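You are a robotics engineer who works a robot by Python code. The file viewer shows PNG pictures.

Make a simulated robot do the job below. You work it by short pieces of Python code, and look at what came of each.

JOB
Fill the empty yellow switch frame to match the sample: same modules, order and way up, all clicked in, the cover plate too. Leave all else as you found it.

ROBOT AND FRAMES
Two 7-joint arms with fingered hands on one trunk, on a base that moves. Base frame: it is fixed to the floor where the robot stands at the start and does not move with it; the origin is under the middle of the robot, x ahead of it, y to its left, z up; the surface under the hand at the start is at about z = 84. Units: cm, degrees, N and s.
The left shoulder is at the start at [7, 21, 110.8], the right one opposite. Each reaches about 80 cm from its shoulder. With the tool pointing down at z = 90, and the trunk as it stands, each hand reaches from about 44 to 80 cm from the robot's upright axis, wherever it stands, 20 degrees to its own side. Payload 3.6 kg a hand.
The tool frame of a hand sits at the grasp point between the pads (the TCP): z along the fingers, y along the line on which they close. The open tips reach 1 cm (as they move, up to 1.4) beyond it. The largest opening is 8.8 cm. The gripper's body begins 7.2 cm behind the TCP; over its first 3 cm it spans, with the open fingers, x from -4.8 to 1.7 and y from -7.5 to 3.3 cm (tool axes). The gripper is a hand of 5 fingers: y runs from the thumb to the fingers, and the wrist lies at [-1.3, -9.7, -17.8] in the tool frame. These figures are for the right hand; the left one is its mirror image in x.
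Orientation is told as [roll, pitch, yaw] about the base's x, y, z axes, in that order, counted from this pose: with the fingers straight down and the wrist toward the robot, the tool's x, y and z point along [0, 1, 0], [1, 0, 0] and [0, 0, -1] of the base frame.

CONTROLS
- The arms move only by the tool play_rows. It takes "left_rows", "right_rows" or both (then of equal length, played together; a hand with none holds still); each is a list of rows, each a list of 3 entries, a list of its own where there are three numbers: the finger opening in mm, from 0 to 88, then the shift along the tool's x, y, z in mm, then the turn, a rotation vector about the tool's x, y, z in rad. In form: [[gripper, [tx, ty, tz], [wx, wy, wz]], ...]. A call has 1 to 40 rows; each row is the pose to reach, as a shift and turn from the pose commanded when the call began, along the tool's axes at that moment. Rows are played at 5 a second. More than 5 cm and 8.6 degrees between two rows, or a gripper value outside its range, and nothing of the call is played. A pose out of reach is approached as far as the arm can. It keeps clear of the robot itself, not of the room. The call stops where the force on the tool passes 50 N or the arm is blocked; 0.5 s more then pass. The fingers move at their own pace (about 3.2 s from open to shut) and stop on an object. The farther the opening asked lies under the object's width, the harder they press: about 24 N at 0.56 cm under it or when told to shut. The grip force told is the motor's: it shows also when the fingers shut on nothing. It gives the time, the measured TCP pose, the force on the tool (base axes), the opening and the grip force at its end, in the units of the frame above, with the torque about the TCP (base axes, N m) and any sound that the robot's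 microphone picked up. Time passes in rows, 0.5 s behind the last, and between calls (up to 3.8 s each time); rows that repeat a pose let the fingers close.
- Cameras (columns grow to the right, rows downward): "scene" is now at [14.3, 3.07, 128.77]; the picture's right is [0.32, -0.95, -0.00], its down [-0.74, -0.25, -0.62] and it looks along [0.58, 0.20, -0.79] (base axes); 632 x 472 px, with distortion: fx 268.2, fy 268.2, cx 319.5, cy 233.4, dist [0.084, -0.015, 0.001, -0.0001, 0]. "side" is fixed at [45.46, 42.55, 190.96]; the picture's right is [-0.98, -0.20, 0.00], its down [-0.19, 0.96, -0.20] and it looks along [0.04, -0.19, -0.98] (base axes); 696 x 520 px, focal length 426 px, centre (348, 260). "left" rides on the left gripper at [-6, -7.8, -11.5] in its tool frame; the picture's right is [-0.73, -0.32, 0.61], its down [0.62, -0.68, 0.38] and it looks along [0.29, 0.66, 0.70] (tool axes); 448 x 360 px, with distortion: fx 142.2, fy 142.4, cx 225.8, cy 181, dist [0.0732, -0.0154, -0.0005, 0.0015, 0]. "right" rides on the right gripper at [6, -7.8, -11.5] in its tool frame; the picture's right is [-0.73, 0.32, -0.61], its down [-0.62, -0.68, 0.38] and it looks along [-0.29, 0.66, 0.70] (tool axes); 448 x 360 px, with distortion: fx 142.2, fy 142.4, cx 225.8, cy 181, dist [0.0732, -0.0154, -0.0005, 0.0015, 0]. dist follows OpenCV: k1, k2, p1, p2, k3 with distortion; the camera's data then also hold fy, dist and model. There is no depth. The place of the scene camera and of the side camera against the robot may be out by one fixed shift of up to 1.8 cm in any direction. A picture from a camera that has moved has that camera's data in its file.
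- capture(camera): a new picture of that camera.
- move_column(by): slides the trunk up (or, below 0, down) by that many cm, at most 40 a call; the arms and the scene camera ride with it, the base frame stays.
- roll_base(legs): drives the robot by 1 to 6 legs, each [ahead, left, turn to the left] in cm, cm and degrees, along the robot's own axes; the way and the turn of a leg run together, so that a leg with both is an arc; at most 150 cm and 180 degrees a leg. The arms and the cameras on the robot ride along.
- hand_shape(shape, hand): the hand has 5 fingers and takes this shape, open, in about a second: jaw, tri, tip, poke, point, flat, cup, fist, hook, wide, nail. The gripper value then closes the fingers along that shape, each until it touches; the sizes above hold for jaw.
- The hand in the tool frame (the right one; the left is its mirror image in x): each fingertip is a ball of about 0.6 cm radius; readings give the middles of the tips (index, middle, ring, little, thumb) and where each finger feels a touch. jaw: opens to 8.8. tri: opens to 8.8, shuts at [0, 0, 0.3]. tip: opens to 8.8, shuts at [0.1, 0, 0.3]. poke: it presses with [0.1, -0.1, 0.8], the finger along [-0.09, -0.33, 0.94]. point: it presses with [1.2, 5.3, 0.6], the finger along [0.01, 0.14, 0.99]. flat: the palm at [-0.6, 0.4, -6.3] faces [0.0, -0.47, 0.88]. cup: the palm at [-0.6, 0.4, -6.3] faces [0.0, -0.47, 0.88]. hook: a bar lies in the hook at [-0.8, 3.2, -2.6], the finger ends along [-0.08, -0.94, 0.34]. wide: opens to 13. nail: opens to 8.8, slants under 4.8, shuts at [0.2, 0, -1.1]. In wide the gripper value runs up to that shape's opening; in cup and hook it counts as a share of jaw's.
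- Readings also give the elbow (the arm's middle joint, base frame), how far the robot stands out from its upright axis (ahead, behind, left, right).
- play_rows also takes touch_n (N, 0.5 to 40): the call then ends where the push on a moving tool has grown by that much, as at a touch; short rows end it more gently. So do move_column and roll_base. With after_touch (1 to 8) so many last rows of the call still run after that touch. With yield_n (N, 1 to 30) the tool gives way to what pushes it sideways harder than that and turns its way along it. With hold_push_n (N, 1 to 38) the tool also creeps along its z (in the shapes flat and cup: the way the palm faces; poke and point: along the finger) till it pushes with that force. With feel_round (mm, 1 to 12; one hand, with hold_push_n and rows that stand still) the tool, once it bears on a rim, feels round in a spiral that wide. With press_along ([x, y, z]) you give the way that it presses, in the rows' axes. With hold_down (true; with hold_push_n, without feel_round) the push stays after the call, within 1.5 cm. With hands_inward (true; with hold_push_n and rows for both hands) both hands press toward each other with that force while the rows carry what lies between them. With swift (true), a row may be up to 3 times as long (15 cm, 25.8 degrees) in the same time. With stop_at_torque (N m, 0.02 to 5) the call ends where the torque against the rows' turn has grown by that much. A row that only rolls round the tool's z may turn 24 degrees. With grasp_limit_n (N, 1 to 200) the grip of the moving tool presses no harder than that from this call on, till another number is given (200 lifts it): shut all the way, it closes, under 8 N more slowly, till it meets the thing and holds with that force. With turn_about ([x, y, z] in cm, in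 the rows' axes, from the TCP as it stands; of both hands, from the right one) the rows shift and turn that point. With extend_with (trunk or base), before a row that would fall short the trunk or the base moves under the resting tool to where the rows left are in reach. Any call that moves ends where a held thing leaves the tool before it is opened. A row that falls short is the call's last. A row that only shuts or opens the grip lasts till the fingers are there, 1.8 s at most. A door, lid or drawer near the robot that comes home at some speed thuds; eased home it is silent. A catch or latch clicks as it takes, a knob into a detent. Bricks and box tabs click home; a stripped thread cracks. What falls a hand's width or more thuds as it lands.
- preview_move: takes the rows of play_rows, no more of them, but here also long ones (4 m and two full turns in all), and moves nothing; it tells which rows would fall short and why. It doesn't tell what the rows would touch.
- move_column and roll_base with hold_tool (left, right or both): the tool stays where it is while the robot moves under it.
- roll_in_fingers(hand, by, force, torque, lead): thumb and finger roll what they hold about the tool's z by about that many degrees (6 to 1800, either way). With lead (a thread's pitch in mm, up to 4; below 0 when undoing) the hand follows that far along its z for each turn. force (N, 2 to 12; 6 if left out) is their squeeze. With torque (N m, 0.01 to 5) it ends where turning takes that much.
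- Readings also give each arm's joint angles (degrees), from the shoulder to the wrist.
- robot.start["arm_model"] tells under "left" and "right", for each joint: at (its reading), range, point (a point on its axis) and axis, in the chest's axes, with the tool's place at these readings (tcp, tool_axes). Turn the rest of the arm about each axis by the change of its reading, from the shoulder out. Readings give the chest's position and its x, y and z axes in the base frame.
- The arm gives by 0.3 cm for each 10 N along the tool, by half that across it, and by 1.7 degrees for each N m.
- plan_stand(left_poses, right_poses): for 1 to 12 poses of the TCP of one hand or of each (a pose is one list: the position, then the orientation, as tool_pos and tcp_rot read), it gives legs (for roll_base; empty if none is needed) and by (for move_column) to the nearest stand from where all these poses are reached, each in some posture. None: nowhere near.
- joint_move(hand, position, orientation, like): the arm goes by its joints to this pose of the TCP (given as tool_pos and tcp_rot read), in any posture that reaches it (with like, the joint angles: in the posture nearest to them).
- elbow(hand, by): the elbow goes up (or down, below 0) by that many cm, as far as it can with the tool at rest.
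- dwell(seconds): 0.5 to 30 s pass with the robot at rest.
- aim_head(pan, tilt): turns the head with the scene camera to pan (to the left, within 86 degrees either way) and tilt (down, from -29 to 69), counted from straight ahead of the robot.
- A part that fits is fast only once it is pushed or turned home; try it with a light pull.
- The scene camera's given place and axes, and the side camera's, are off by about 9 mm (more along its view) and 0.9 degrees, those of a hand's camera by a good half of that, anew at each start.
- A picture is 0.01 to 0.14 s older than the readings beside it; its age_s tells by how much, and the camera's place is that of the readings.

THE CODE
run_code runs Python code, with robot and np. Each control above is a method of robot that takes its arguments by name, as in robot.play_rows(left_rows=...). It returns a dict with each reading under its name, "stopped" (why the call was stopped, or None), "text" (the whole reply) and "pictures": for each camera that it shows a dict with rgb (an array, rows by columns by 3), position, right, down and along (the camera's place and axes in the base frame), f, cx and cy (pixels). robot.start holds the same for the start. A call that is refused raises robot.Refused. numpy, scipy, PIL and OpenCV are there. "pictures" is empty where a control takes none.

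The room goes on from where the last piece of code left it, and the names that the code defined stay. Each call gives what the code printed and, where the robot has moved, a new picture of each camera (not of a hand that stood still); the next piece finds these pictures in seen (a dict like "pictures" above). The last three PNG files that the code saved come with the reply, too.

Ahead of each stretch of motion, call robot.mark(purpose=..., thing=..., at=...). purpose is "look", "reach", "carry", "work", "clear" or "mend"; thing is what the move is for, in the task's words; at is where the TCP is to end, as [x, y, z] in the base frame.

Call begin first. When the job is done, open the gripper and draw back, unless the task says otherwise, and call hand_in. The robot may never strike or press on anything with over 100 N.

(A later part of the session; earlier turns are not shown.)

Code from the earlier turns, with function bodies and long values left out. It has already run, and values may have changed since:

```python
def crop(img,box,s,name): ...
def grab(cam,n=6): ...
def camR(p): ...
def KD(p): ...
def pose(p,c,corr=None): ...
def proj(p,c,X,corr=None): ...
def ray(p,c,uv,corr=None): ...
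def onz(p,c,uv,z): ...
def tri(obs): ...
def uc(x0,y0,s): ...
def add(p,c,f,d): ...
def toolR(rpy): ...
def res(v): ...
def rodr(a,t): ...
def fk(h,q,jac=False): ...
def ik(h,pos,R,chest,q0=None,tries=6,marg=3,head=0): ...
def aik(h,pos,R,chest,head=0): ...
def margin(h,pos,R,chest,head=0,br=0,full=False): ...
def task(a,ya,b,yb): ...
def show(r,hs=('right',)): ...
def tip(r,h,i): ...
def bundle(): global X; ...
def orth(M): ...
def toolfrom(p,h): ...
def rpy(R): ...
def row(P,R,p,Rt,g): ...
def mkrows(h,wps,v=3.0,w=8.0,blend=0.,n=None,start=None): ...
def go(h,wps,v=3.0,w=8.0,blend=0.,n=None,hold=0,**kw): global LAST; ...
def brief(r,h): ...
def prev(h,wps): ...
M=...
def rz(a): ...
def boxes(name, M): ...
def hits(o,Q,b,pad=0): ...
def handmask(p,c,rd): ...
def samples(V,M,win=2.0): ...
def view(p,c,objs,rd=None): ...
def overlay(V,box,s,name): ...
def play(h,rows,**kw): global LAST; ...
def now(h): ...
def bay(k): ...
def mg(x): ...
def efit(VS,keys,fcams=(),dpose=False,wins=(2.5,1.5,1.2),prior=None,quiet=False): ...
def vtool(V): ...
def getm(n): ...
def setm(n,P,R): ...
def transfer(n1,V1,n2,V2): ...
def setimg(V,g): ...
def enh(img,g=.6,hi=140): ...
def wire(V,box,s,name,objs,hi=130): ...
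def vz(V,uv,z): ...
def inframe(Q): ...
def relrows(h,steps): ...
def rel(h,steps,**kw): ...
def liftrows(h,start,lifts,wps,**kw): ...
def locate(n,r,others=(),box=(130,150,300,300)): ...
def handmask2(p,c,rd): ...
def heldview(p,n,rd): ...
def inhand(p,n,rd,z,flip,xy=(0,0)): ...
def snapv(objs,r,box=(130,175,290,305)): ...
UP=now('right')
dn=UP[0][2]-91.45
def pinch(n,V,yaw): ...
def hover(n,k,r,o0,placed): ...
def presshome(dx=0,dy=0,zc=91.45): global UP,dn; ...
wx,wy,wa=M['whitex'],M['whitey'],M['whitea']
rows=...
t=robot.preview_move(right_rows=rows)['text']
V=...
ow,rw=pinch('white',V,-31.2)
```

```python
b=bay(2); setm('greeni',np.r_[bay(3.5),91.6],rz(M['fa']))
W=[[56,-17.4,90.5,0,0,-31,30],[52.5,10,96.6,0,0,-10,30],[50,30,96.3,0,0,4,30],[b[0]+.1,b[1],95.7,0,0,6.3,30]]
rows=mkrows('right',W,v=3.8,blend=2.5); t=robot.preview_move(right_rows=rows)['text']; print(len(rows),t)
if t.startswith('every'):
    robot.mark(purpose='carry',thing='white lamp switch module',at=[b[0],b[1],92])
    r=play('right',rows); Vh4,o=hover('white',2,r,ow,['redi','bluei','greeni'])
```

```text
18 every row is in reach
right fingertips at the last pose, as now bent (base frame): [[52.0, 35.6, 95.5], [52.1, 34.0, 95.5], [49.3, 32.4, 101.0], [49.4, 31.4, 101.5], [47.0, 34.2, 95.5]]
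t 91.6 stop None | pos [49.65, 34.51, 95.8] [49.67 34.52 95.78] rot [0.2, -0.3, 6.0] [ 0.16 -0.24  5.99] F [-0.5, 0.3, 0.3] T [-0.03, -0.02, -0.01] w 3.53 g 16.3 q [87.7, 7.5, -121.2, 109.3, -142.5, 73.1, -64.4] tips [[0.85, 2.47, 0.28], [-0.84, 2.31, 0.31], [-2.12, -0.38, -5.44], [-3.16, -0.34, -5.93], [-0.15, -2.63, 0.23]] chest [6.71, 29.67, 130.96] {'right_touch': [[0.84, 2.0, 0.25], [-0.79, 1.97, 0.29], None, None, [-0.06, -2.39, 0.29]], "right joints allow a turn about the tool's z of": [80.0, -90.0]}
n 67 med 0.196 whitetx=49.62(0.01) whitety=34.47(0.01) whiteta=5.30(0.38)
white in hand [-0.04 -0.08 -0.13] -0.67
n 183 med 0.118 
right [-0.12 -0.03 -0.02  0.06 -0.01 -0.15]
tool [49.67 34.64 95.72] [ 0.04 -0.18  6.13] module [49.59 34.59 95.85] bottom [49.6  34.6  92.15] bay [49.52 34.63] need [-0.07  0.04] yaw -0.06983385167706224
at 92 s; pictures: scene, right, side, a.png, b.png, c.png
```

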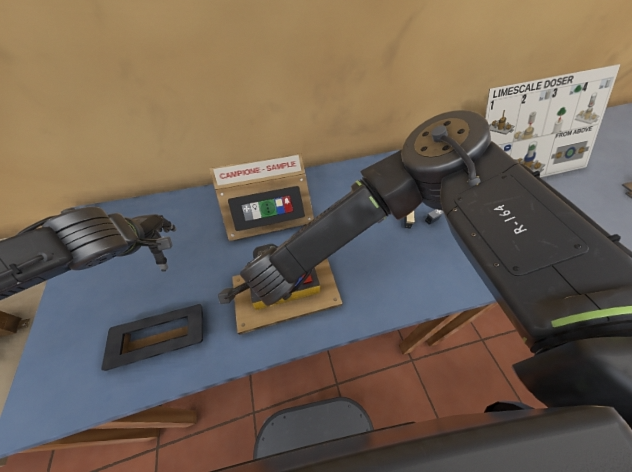

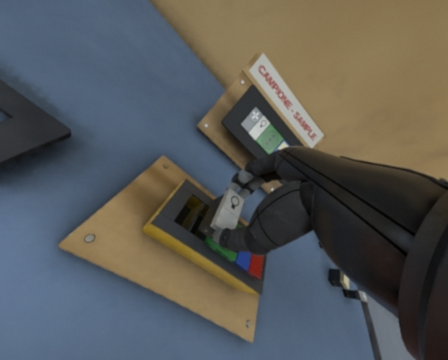

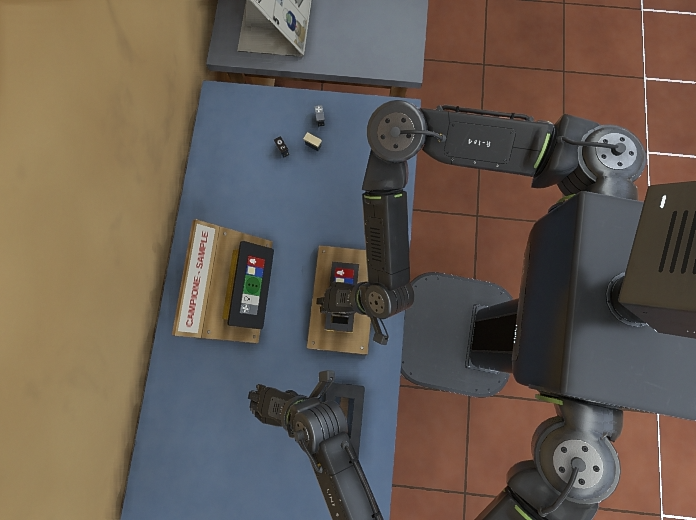

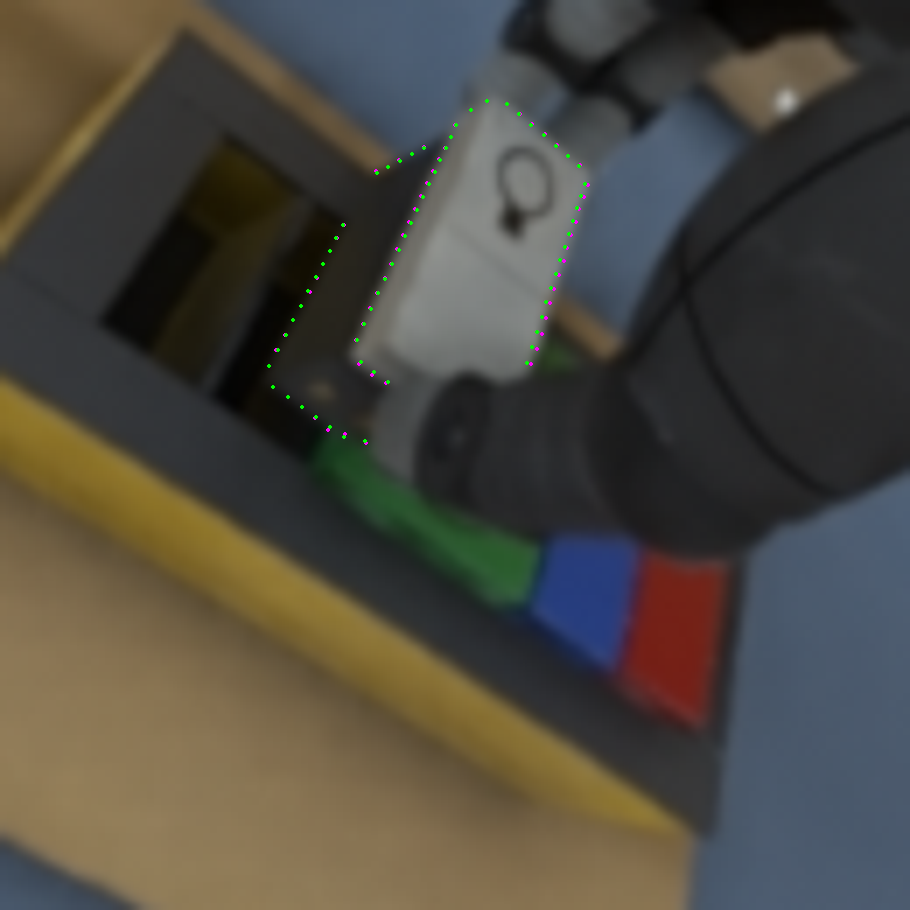

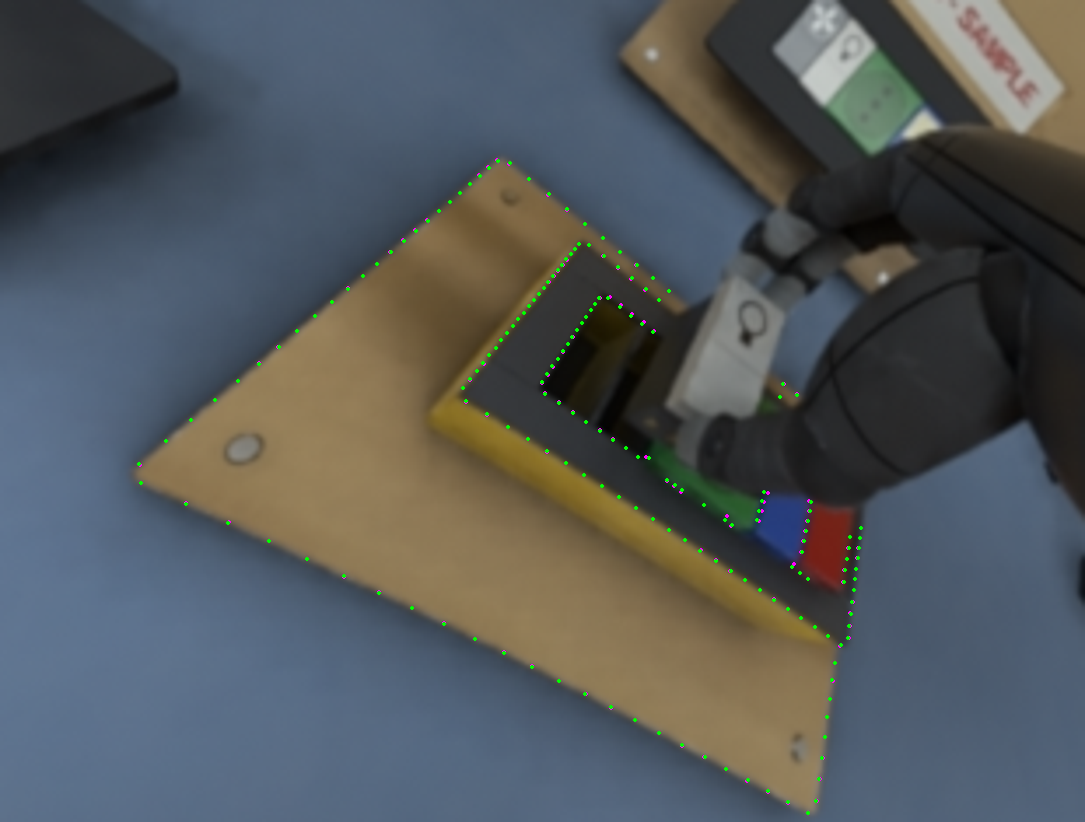

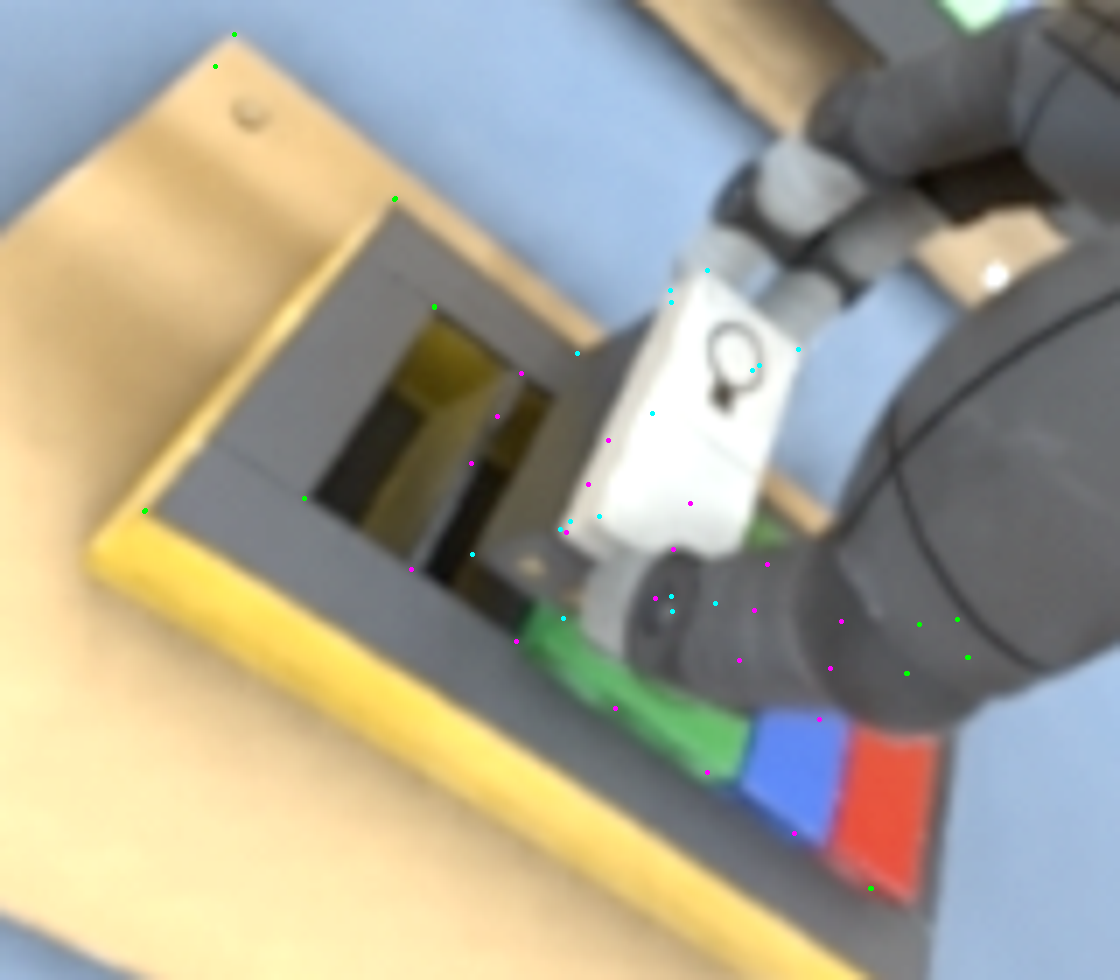

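```python
r=rel('right',[(-.06,.04,-z,.1) for z in (.4,.9,1.3,1.6,1.9,2.3,2.7,3.1,3.4,3.7,3.9,4.1)],touch_n=14)
p=grab('right'); crop(enh(p['rgb'],.8,130),(130,165,290,305),7,'a.png')
```

```text
t 94.6 stop None | pos [49.64, 34.49, 92.14] [49.67 34.54 92.09] rot [0.1, -0.2, 6.6] [ 0.07 -0.19  6.52] F [-1.3, 1.6, 9.2] T [-0.01, 0.07, -0.01] w 3.49 g 15.5 q [83.2, 6.0, -124.0, 104.5, -146.9, 70.7, -63.4] tips [[0.71, 2.2, 0.36], [-0.73, 2.37, 0.32], [-2.15, -0.24, -5.48], [-3.16, -0.34, -5.93], [0.04, -2.8, 0.34]] chest [6.67, 29.81, 130.89] {'right_touch': [[0.76, 1.98, 0.41], [-0.69, 1.97, 0.25], None, None, [-0.01, -2.39, 0.34]], "right joints allow a turn about the tool's z of": [80.0, -90.0]}
at 95 s; pictures: scene, right, side, a.png
```

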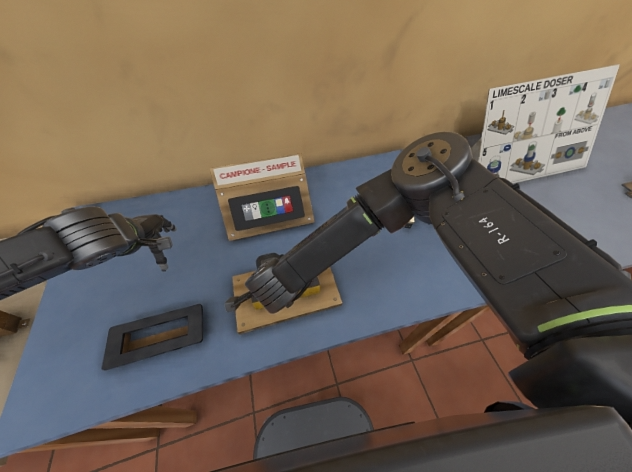

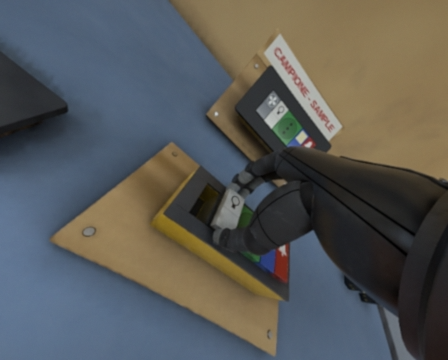

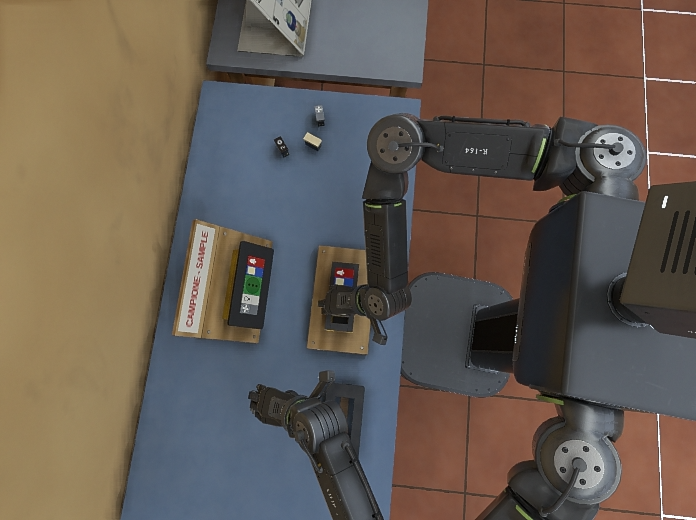

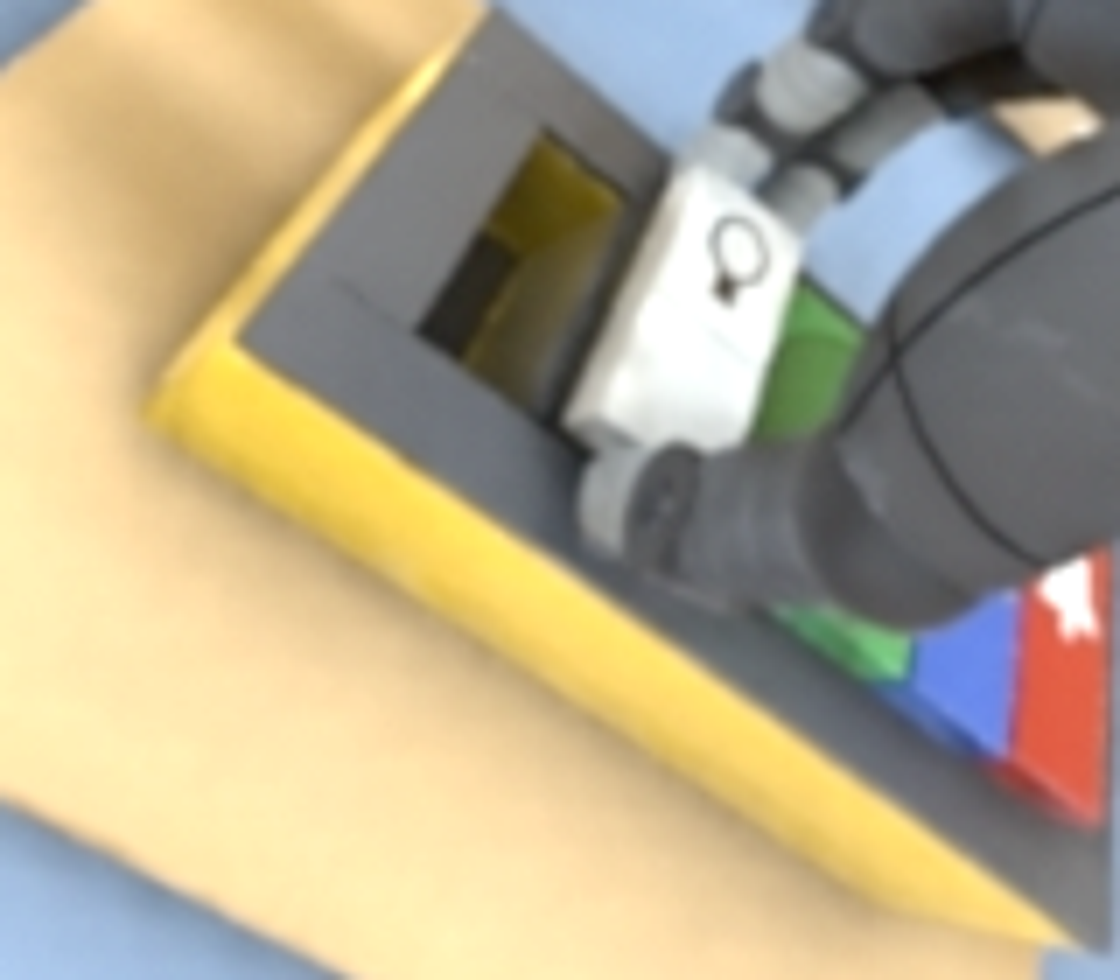

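```python
robot.mark(purpose='work',thing='white lamp switch module',at=[b[0],b[1],92.4])
r=presshome(-.1,.1)
```

```text
t 98.4 stop None | pos [49.41, 34.61, 93.64] [49.46 34.58 93.57] rot [0.0, -0.1, 6.6] [ 0.01 -0.1   6.56] F [0.1, -1.0, 0.3] T [-0.01, -0.02, 0.0] w 0.0 g 3.2 q [85.0, 6.6, -122.9, 106.8, -145.2, 71.8, -63.8] tips [[0.59, -0.13, 0.33], [-0.77, 0.15, 0.31], [-2.06, -0.56, -4.82], [-3.01, -0.71, -5.44], [-0.1, -0.62, 0.29]] chest [6.79, 29.75, 131.03] {"right joints allow a turn about the tool's z of": [80.0, -90.0]}
t 100.5 stop None | pos [49.19, 34.53, 92.41] [49.13 34.66 92.44] rot [0.2, -0.1, 6.7] [ 0.21 -0.09  6.66] F [-9.7, -4.8, 27.9] T [0.0, 0.18, 0.0] w 0.0 g 16.1 q [83.4, 6.1, -123.7, 104.9, -146.4, 70.7, -63.7] tips [[0.68, -0.18, 0.13], [-0.77, -0.1, 0.19], [-2.08, -0.43, -5.53], [-3.1, -0.55, -5.89], [-0.06, -0.22, 0.08]] chest [6.13, 29.53, 130.95] {'right_touch': [None, None, None, None, [0.01, -0.26, 0.58]], "right joints allow a turn about the tool's z of": [80.0, -90.0], 'heard': 'snap'}
at 100 s; pictures: scene, right, side, a.png
```

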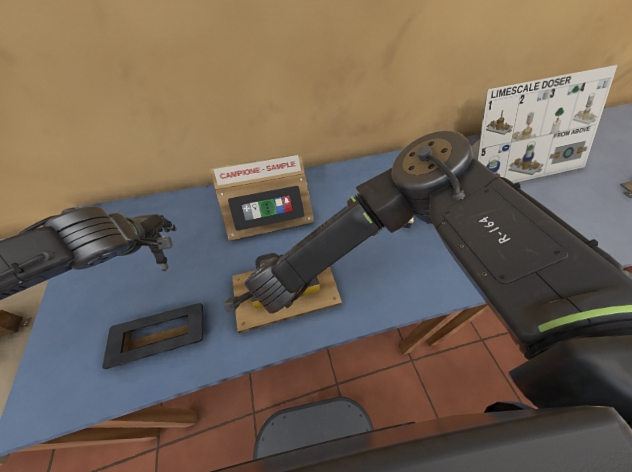

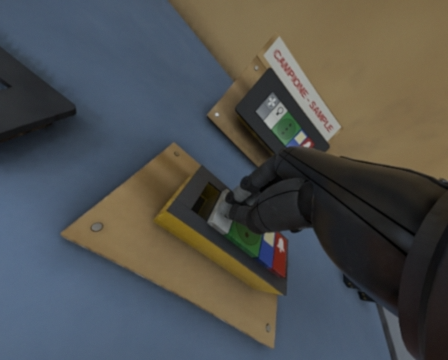

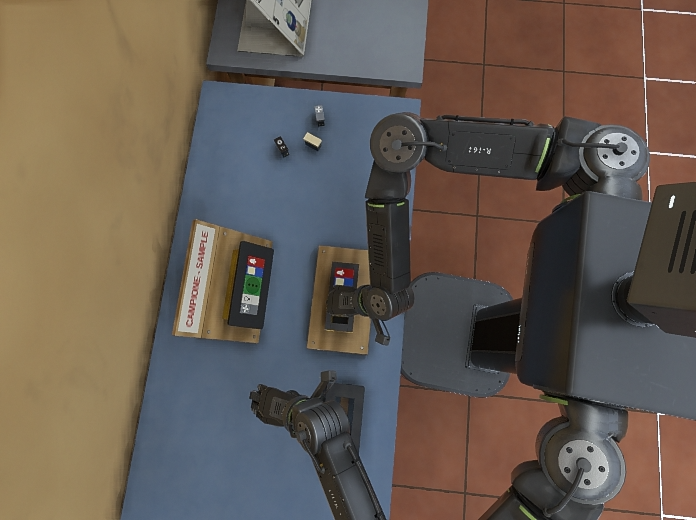

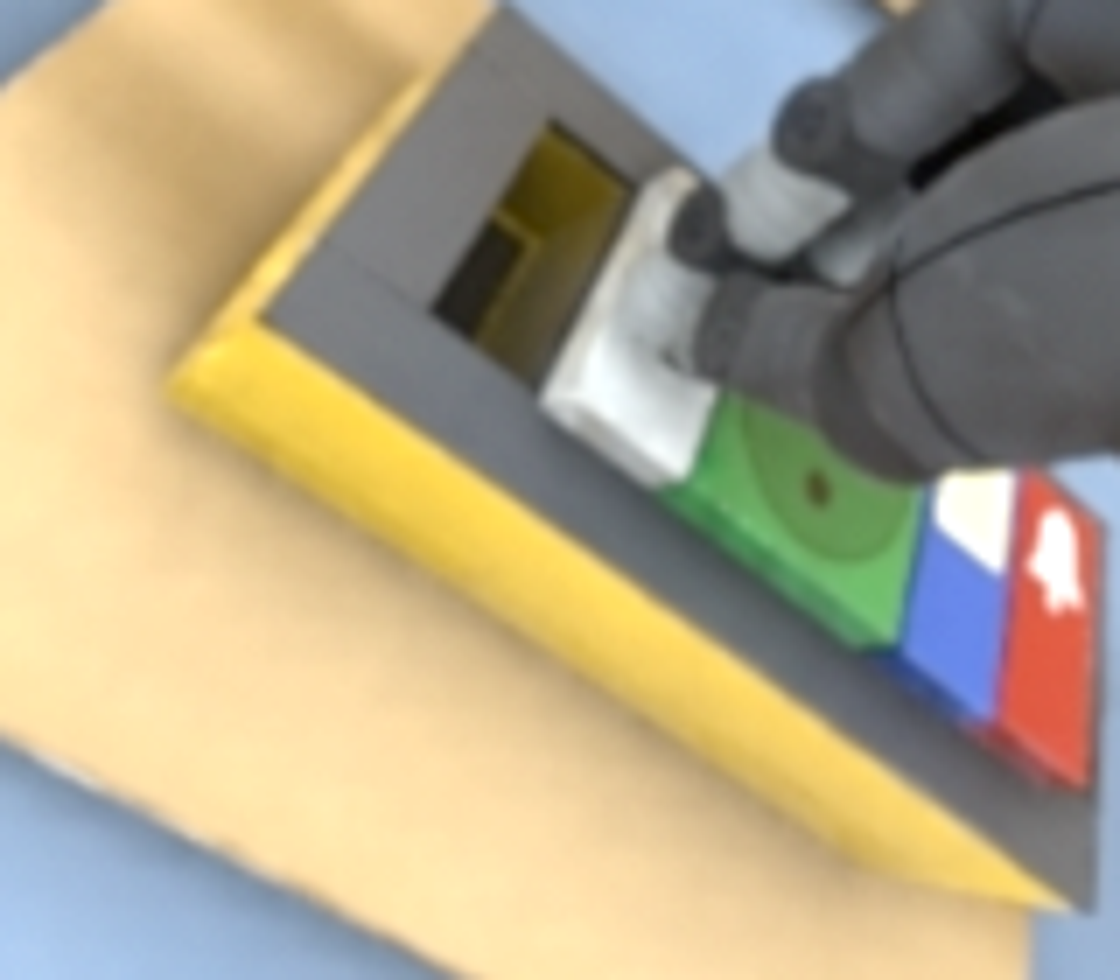

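```python
wx,wy,wa=M['fanx'],M['fany'],M['fana']
rows=liftrows('right',(UP[0]-[0,0,dn],UP[1]),[1.2,2.6],[[53.5,20,94.5,0,0,-14,56],[63.5,-11,92.8,0,0,-63,56],[wx,wy,90.3,0,0,wa,56]],v=4,blend=2.5)
t=robot.preview_move(right_rows=rows)['text']; print(len(rows),t)
if t.startswith('every'):
    robot.mark(purpose='reach',thing='grey fan switch module',at=[wx,wy,87.8])
    r=play('right',rows); V=locate('fan',r)
    p=grab('scene'); crop(p['rgb'],(235,245,345,325),10,'b.png')
```

```text
18 every row is in reach
right fingertips at the last pose, as now bent (base frame): [[66.1, -15.7, 90.1], [64.7, -16.3, 90.1], [63.4, -16.4, 95.8], [62.4, -16.7, 96.2], [65.3, -16.0, 90.2]]
t 105.5 stop None | pos [65.47, -16.0, 90.25] [ 65.56 -15.9   90.34] rot [0.4, 0.1, -71.0] [  0.37   0.09 -71.06] F [0.3, 0.5, 0.0] T [-0.04, 0.0, 0.0] w 5.47 g 0.0 q [79.0, 42.6, -120.1, 58.8, -120.6, 58.8, -69.4] tips [[0.68, 3.28, 0.38], [-0.82, 3.3, 0.24], [-2.13, -0.64, -4.71], [-3.12, -0.72, -5.22], [-0.02, -3.55, 0.33]] chest [6.77, 29.54, 131.05] {"right joints allow a turn about the tool's z of": [30.0, -60.0]}
n 38 med 0.102 fanx=65.51(0.01) fany=-16.09(0.01) fana=-69.21(0.57)
was [ 65.64 -16.14 -70.69] tool [ 65.65 -15.8   90.43] [  0.34   0.08 -71.13]
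at 105 s; pictures: scene, right, side, a.png, b.png
```

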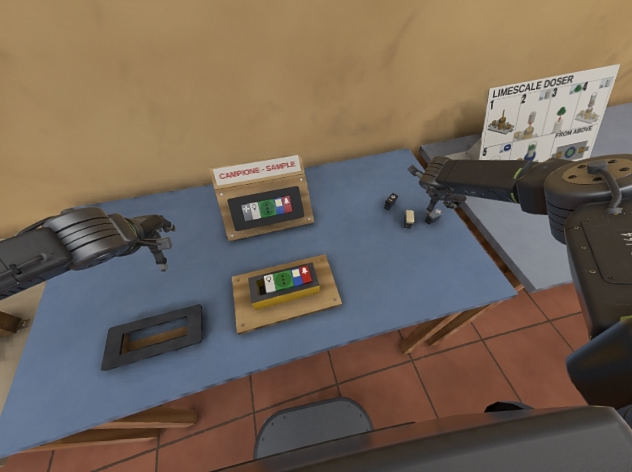

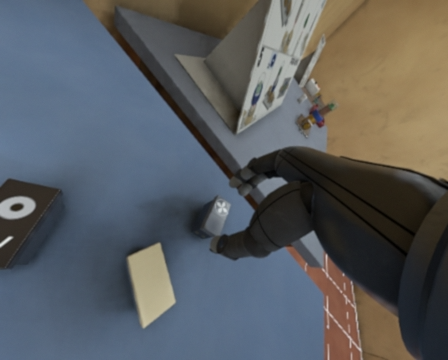

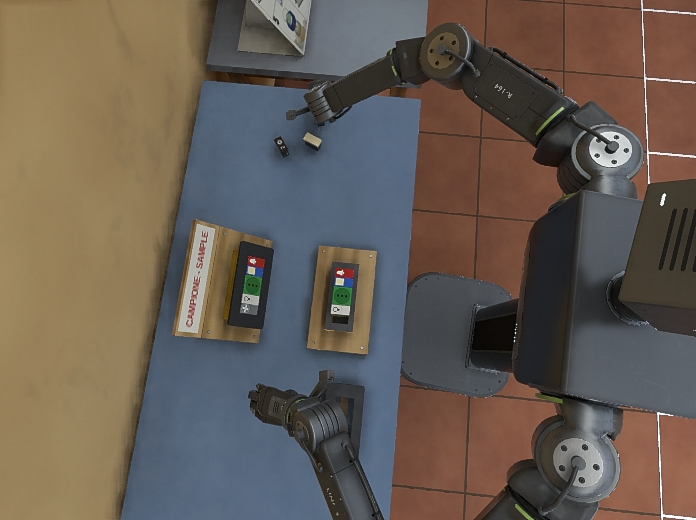

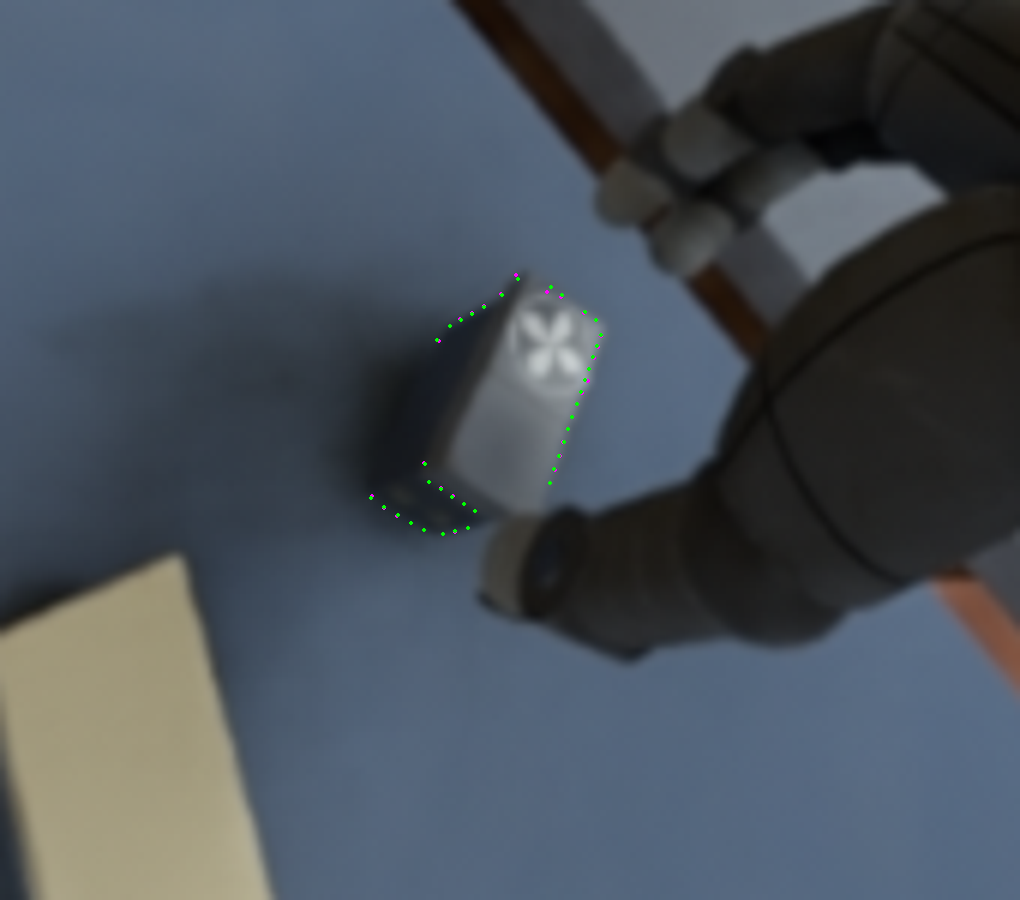

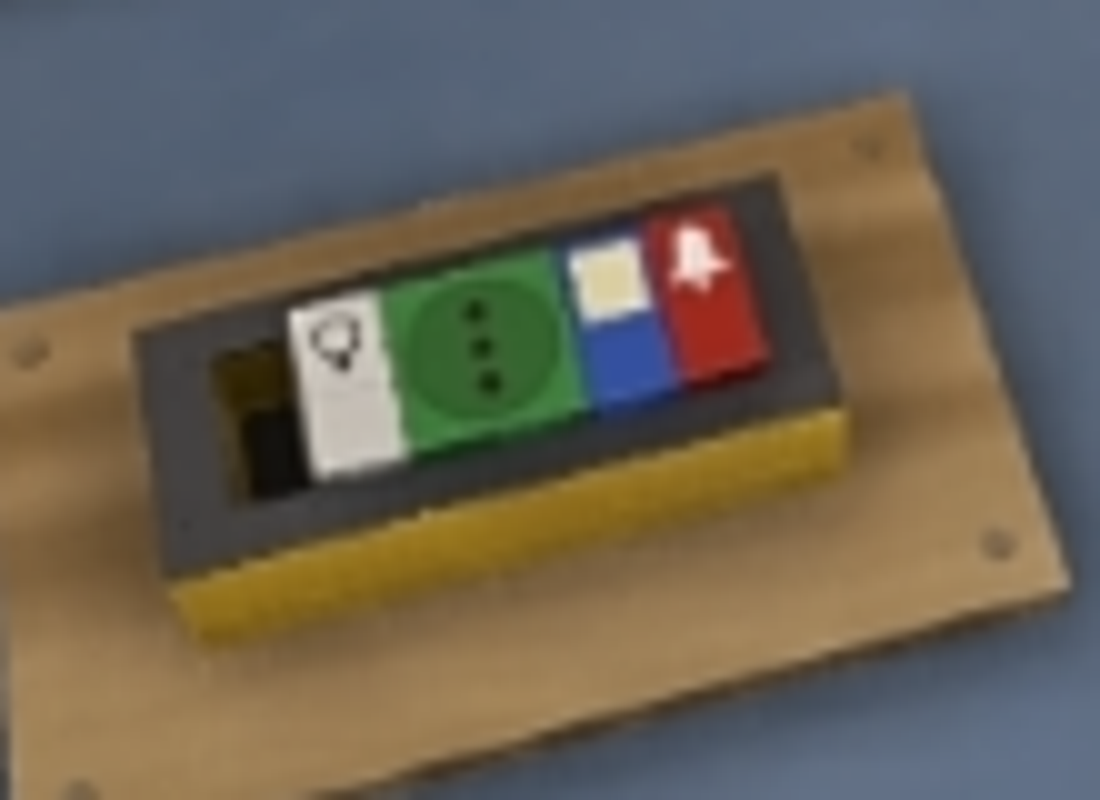

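```python
V['d']=np.r_[camR(V['p']).T@np.array([0,0,-.09]),0,0,0]; efit([V],['fanx','fany','fana'])
of,rf=pinch('fan',V,-69.6)
```

```text
n 39 med 0.092 fanx=65.55(0.01) fany=-16.04(0.01) fana=-69.28(0.55)
t 108.0 stop None | pos [65.33, -16.19, 87.65] [ 65.25 -16.14  87.66] rot [-0.4, -0.2, -69.4] [ -0.47  -0.08 -69.49] F [-0.3, 0.1, 0.2] T [0.02, 0.01, 0.02] w 3.66 g 15.9 q [75.2, 40.5, -120.2, 54.4, -121.0, 55.4, -70.1] tips [[0.77, 2.6, 0.24], [-0.81, 2.71, 0.32], [-2.05, -0.54, -5.17], [-3.0, -0.67, -5.67], [0.06, -2.55, 0.21]] chest [6.77, 29.54, 131.05] {'left_mean force': [-0.15, 0.08, -0.09], 'right_mean force': [-0.18, 0.28, 0.23], 'right_touch': [[0.86, 2.22, 0.33], [-0.62, 2.24, 0.25], None, None, [-0.01, -2.17, 0.16]], "right joints allow a turn about the tool's z of": [30.0, -60.0]}
n 56 med 0.183 fantx=65.48(0.01) fanty=-16.12(0.01) fanta=-68.07(0.41)
fan in hand [ 0.28  0.14 -0.17] 1.5
at 108 s; pictures: scene, right, side, a.png
```

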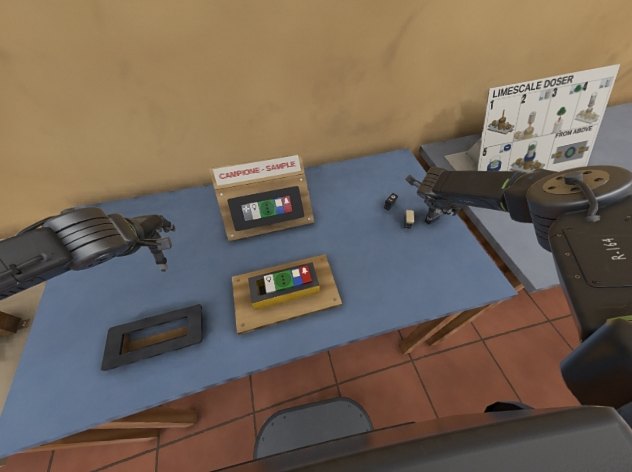

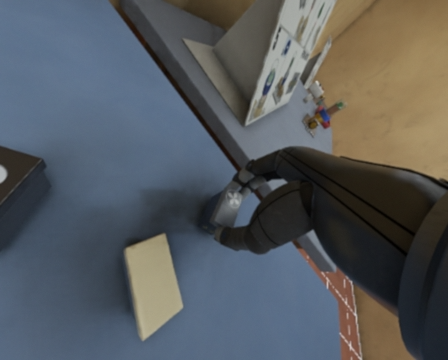

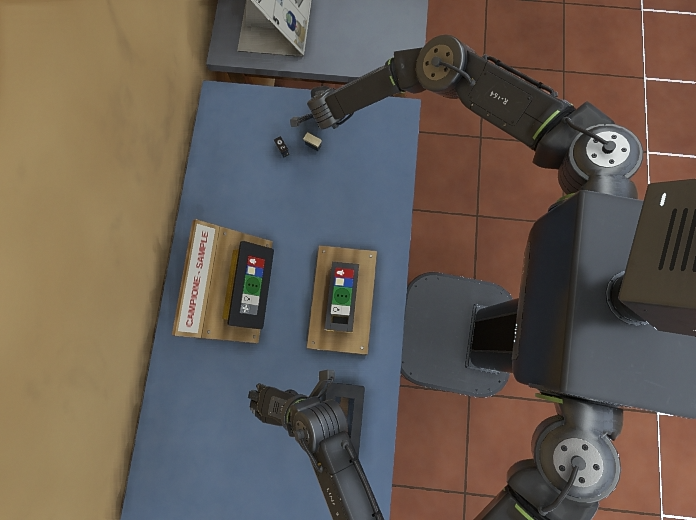

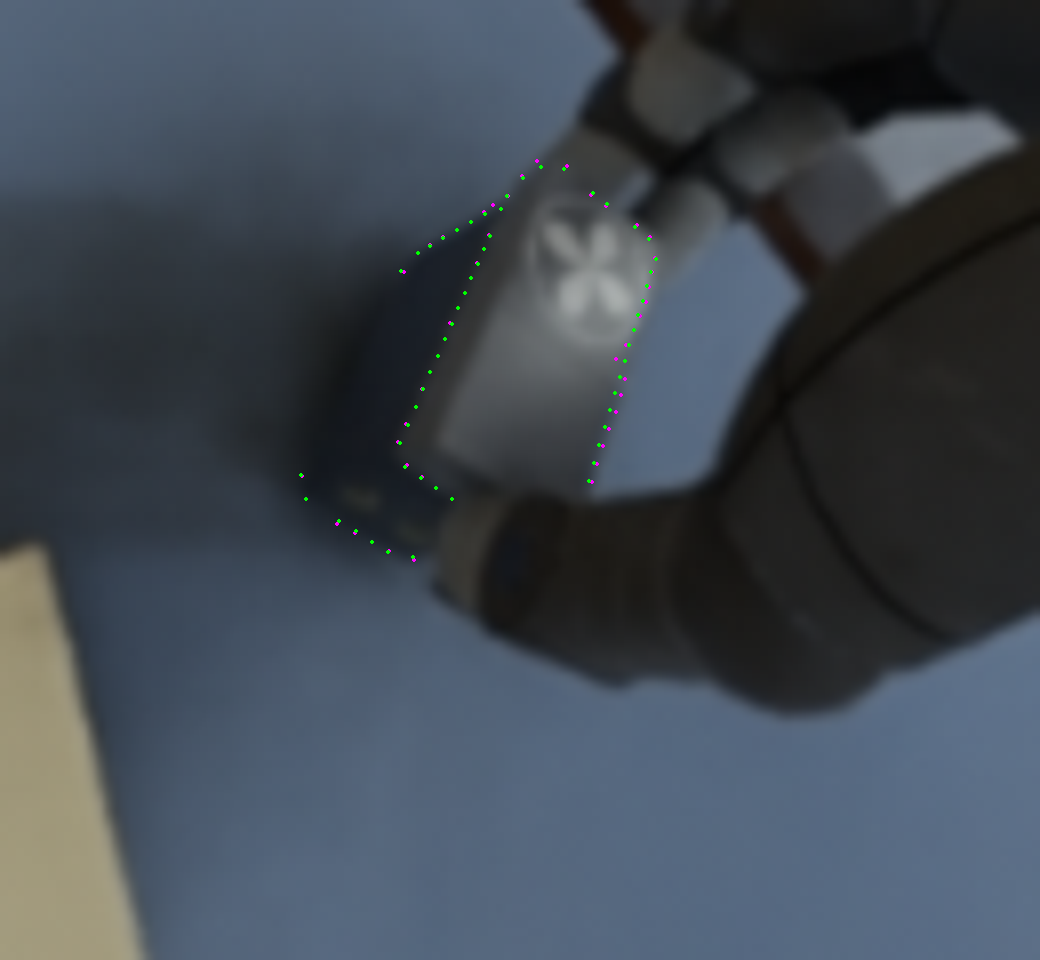

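```python
b=bay(1); setm('whitei',np.r_[bay(2),91.6],rz(M['fa']))
W=[[65.2,-16.1,92.8,0,0,-69,30],[57,8,96.6,0,0,-30,30],[50.5,31,96.3,0,0,0,30],[b[0]-.1,b[1]-.25,95.6,0,0,4.4,30]]
rows=mkrows('right',W,v=3.6,blend=2); t=robot.preview_move(right_rows=rows)['text']; print(len(rows),t)
P,R=now('right'); print(np.array([P+R@x[1]/10 for x in rows[:6]]))
if t.startswith('every'):
    robot.mark(purpose='carry',thing='grey fan switch module',at=[b[0],b[1],92])
    r=play('right',rows); Vh5,o=hover('fan',1,r,of,['redi','bluei','greeni','whitei'])
```

```text
19 every row is in reach
right fingertips at the last pose, as now bent (base frame): [[51.7, 37.4, 95.4], [51.8, 35.8, 95.4], [48.7, 34.2, 100.8], [48.7, 33.3, 101.3], [46.6, 36.2, 95.4]]
[[ 65.24 -16.13  88.59]
 [ 65.12 -15.82  90.93]
 [ 64.51 -14.06  92.9 ]
 [ 63.44 -10.93  93.62]
 [ 62.3   -7.59  94.14]
 [ 61.17  -4.25  94.67]]
t 113.1 stop None | pos [49.21, 36.57, 95.74] [49.18 36.6  95.72] rot [0.1, -0.1, 4.3] [ 0.16 -0.05  4.34] F [-0.5, -0.4, -1.0] T [-0.04, 0.03, 0.01] w 3.59 g 16.1 q [89.2, 2.3, -122.0, 106.8, -139.0, 73.6, -60.9] tips [[0.72, 2.6, 0.4], [-0.65, 2.56, 0.33], [-2.12, -0.55, -5.47], [-3.11, -0.49, -5.91], [0.03, -2.58, 0.29]] chest [6.69, 29.72, 130.66] {'right_touch': [[0.75, 2.19, 0.39], [-0.74, 2.21, 0.29], None, None, [0.02, -2.23, 0.33]], "right joints allow a turn about the tool's z of": [70.0, -100.0]}
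n 58 med 0.201 fantx=49.26(0.01) fanty=36.95(0.01) fanta=4.79(0.42)
fan in hand [ 0.31  0.13 -0.17] 0.41
n 165 med 0.107 
right [-0.08  0.06  0.06 -0.05 -0.   -0.07]
tool [49.12 36.63 95.59] [0.15 0.05 4.4 ] module [49.23 36.95 95.76] bottom [49.22 36.96 92.06] bay [49.31 36.82] need [ 0.08 -0.12] yaw 0.5754413883362819
at 113 s; pictures: scene, right, side, a.png, b.png, c.png
```

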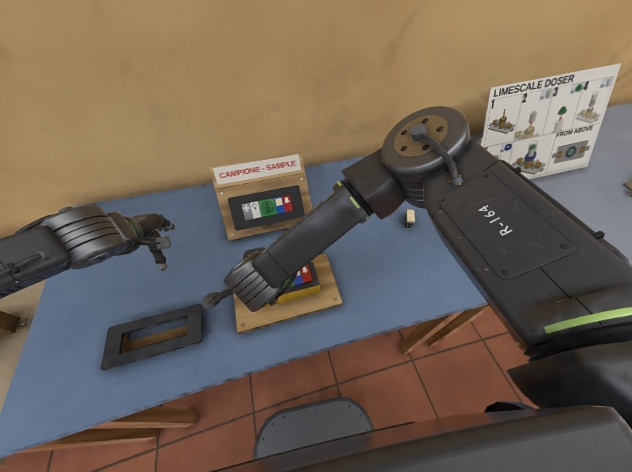

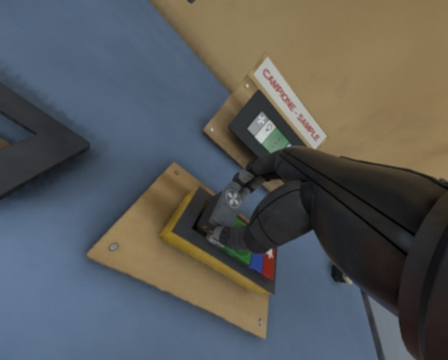

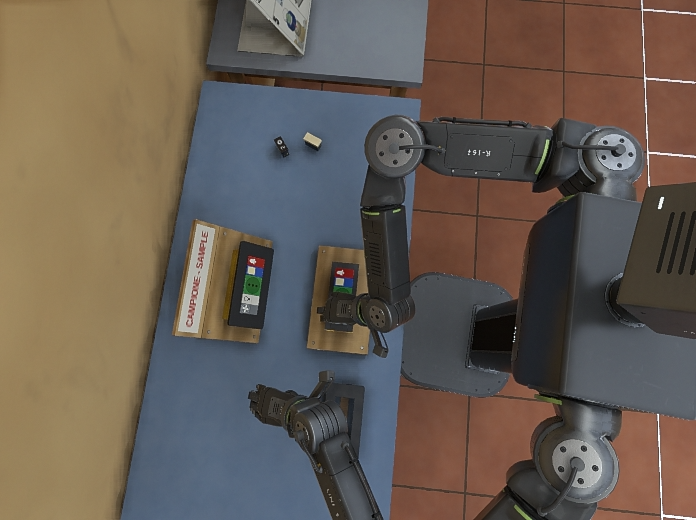

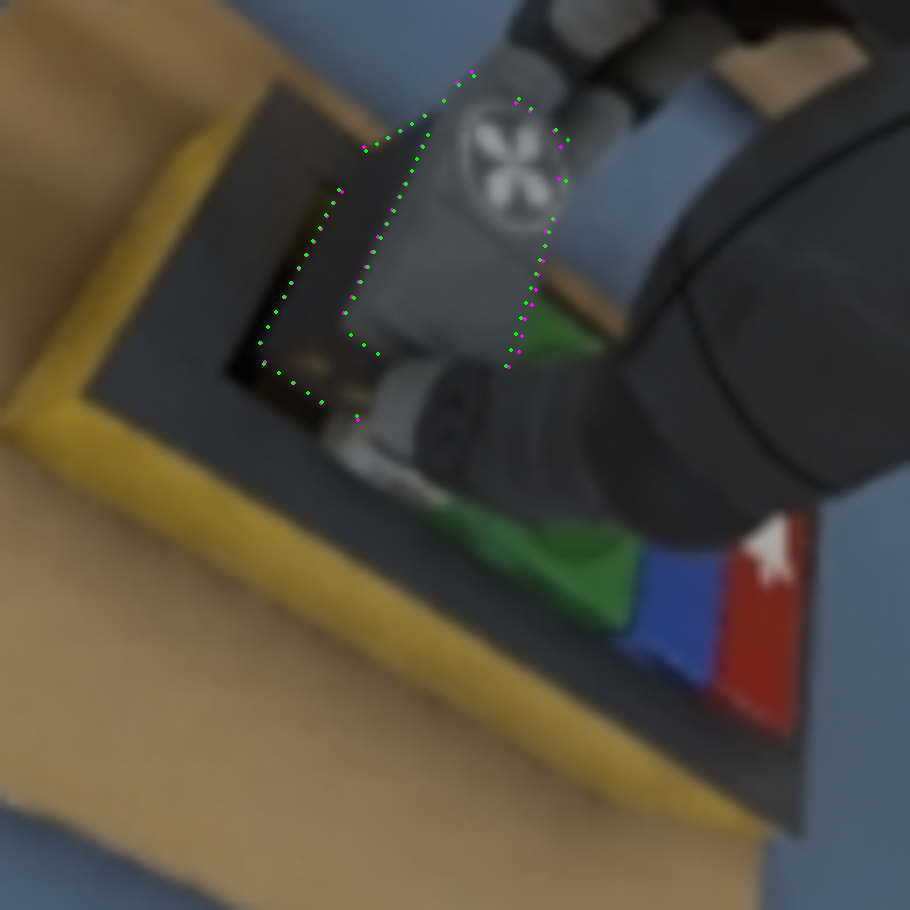

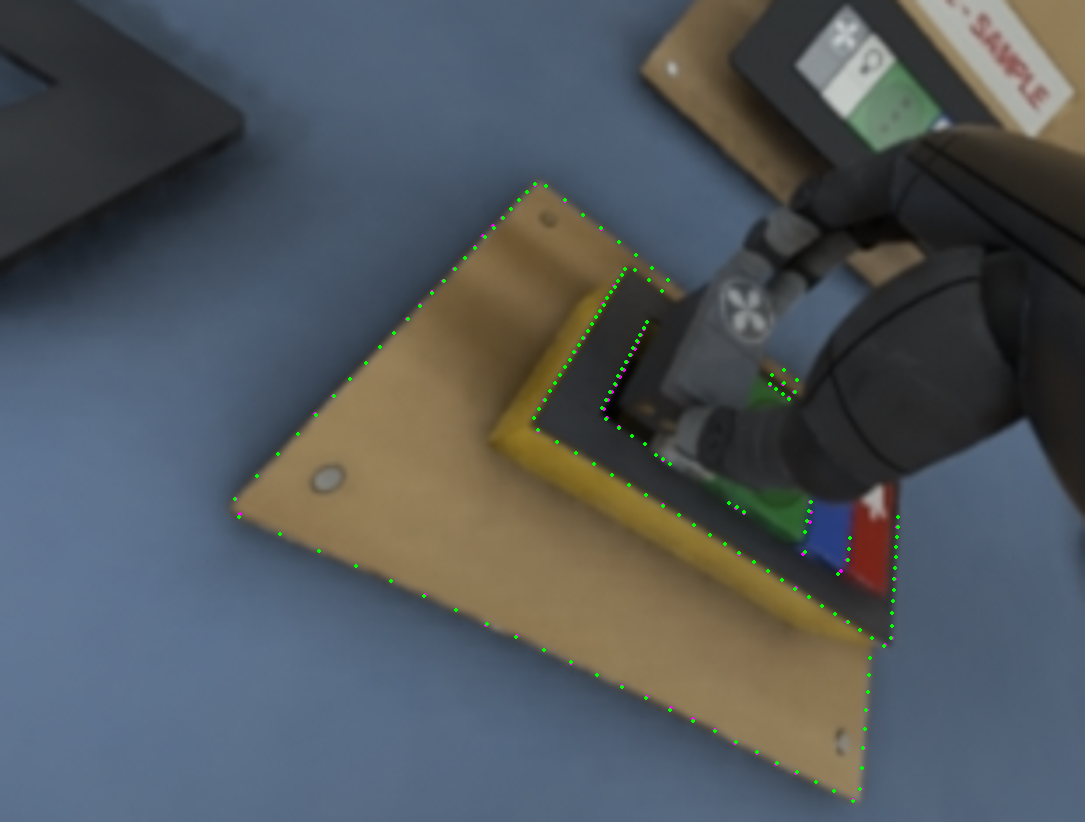

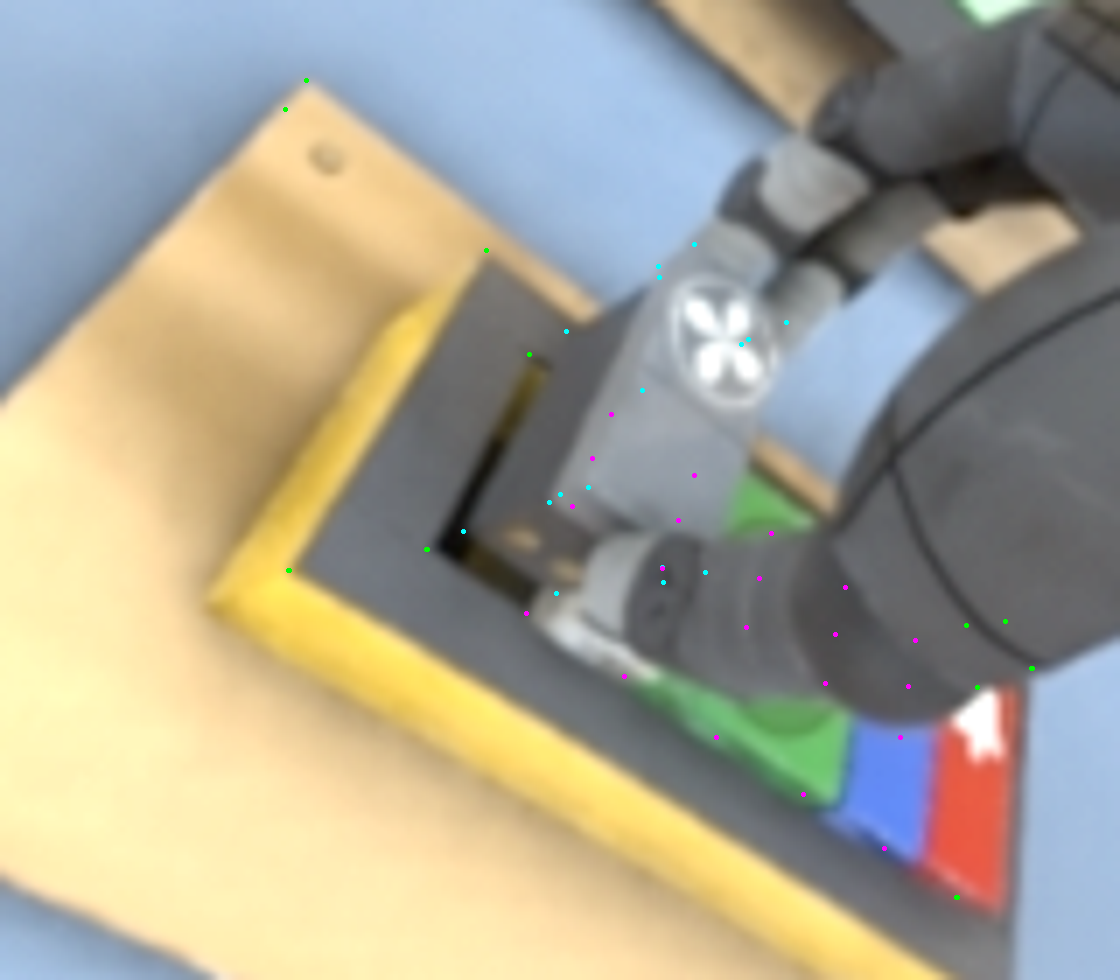

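```python
r=rel('right',[(.07,-.10,-z,.5) for z in (.4,.9,1.3,1.6,1.9,2.3,2.7,3.1,3.4,3.65,3.85,4.05)],touch_n=14)
p=grab('right'); crop(enh(p['rgb'],.8,130),(130,165,290,305),7,'a.png')
```

```text
t 116.4 stop stopped in row 12 (right hand): the force on the tool changed by as much as was asked; the commanded pose now lies on the row's line, as far along as the tool got | pos [49.25, 36.4, 92.26] [49.28 36.45 92.27] rot [0.0, -0.2, 4.8] [ 0.04 -0.25  4.84] F [0.1, -1.4, 4.9] T [-0.05, 0.01, -0.04] w 3.59 g 15.7 q [85.1, 1.2, -125.0, 102.7, -143.2, 71.4, -60.0] tips [[0.83, 2.53, 0.33], [-0.65, 2.56, 0.33], [-2.08, -0.36, -5.57], [-3.11, -0.49, -5.91], [-0.17, -2.47, 0.22]] chest [6.65, 29.69, 130.65] {'right_touch': [[0.84, 2.2, 0.36], [-0.72, 2.13, 0.33], None, None, [0.01, -2.19, 0.25]], "right joints allow a turn about the tool's z of": [70.0, -90.0], 'stopped in row 12 (right hand)': "the force on the tool changed by as much as was asked; the commanded pose now lies on the row's line, as far along as the tool got"}
at 116 s; pictures: scene, right, side, a.png
```

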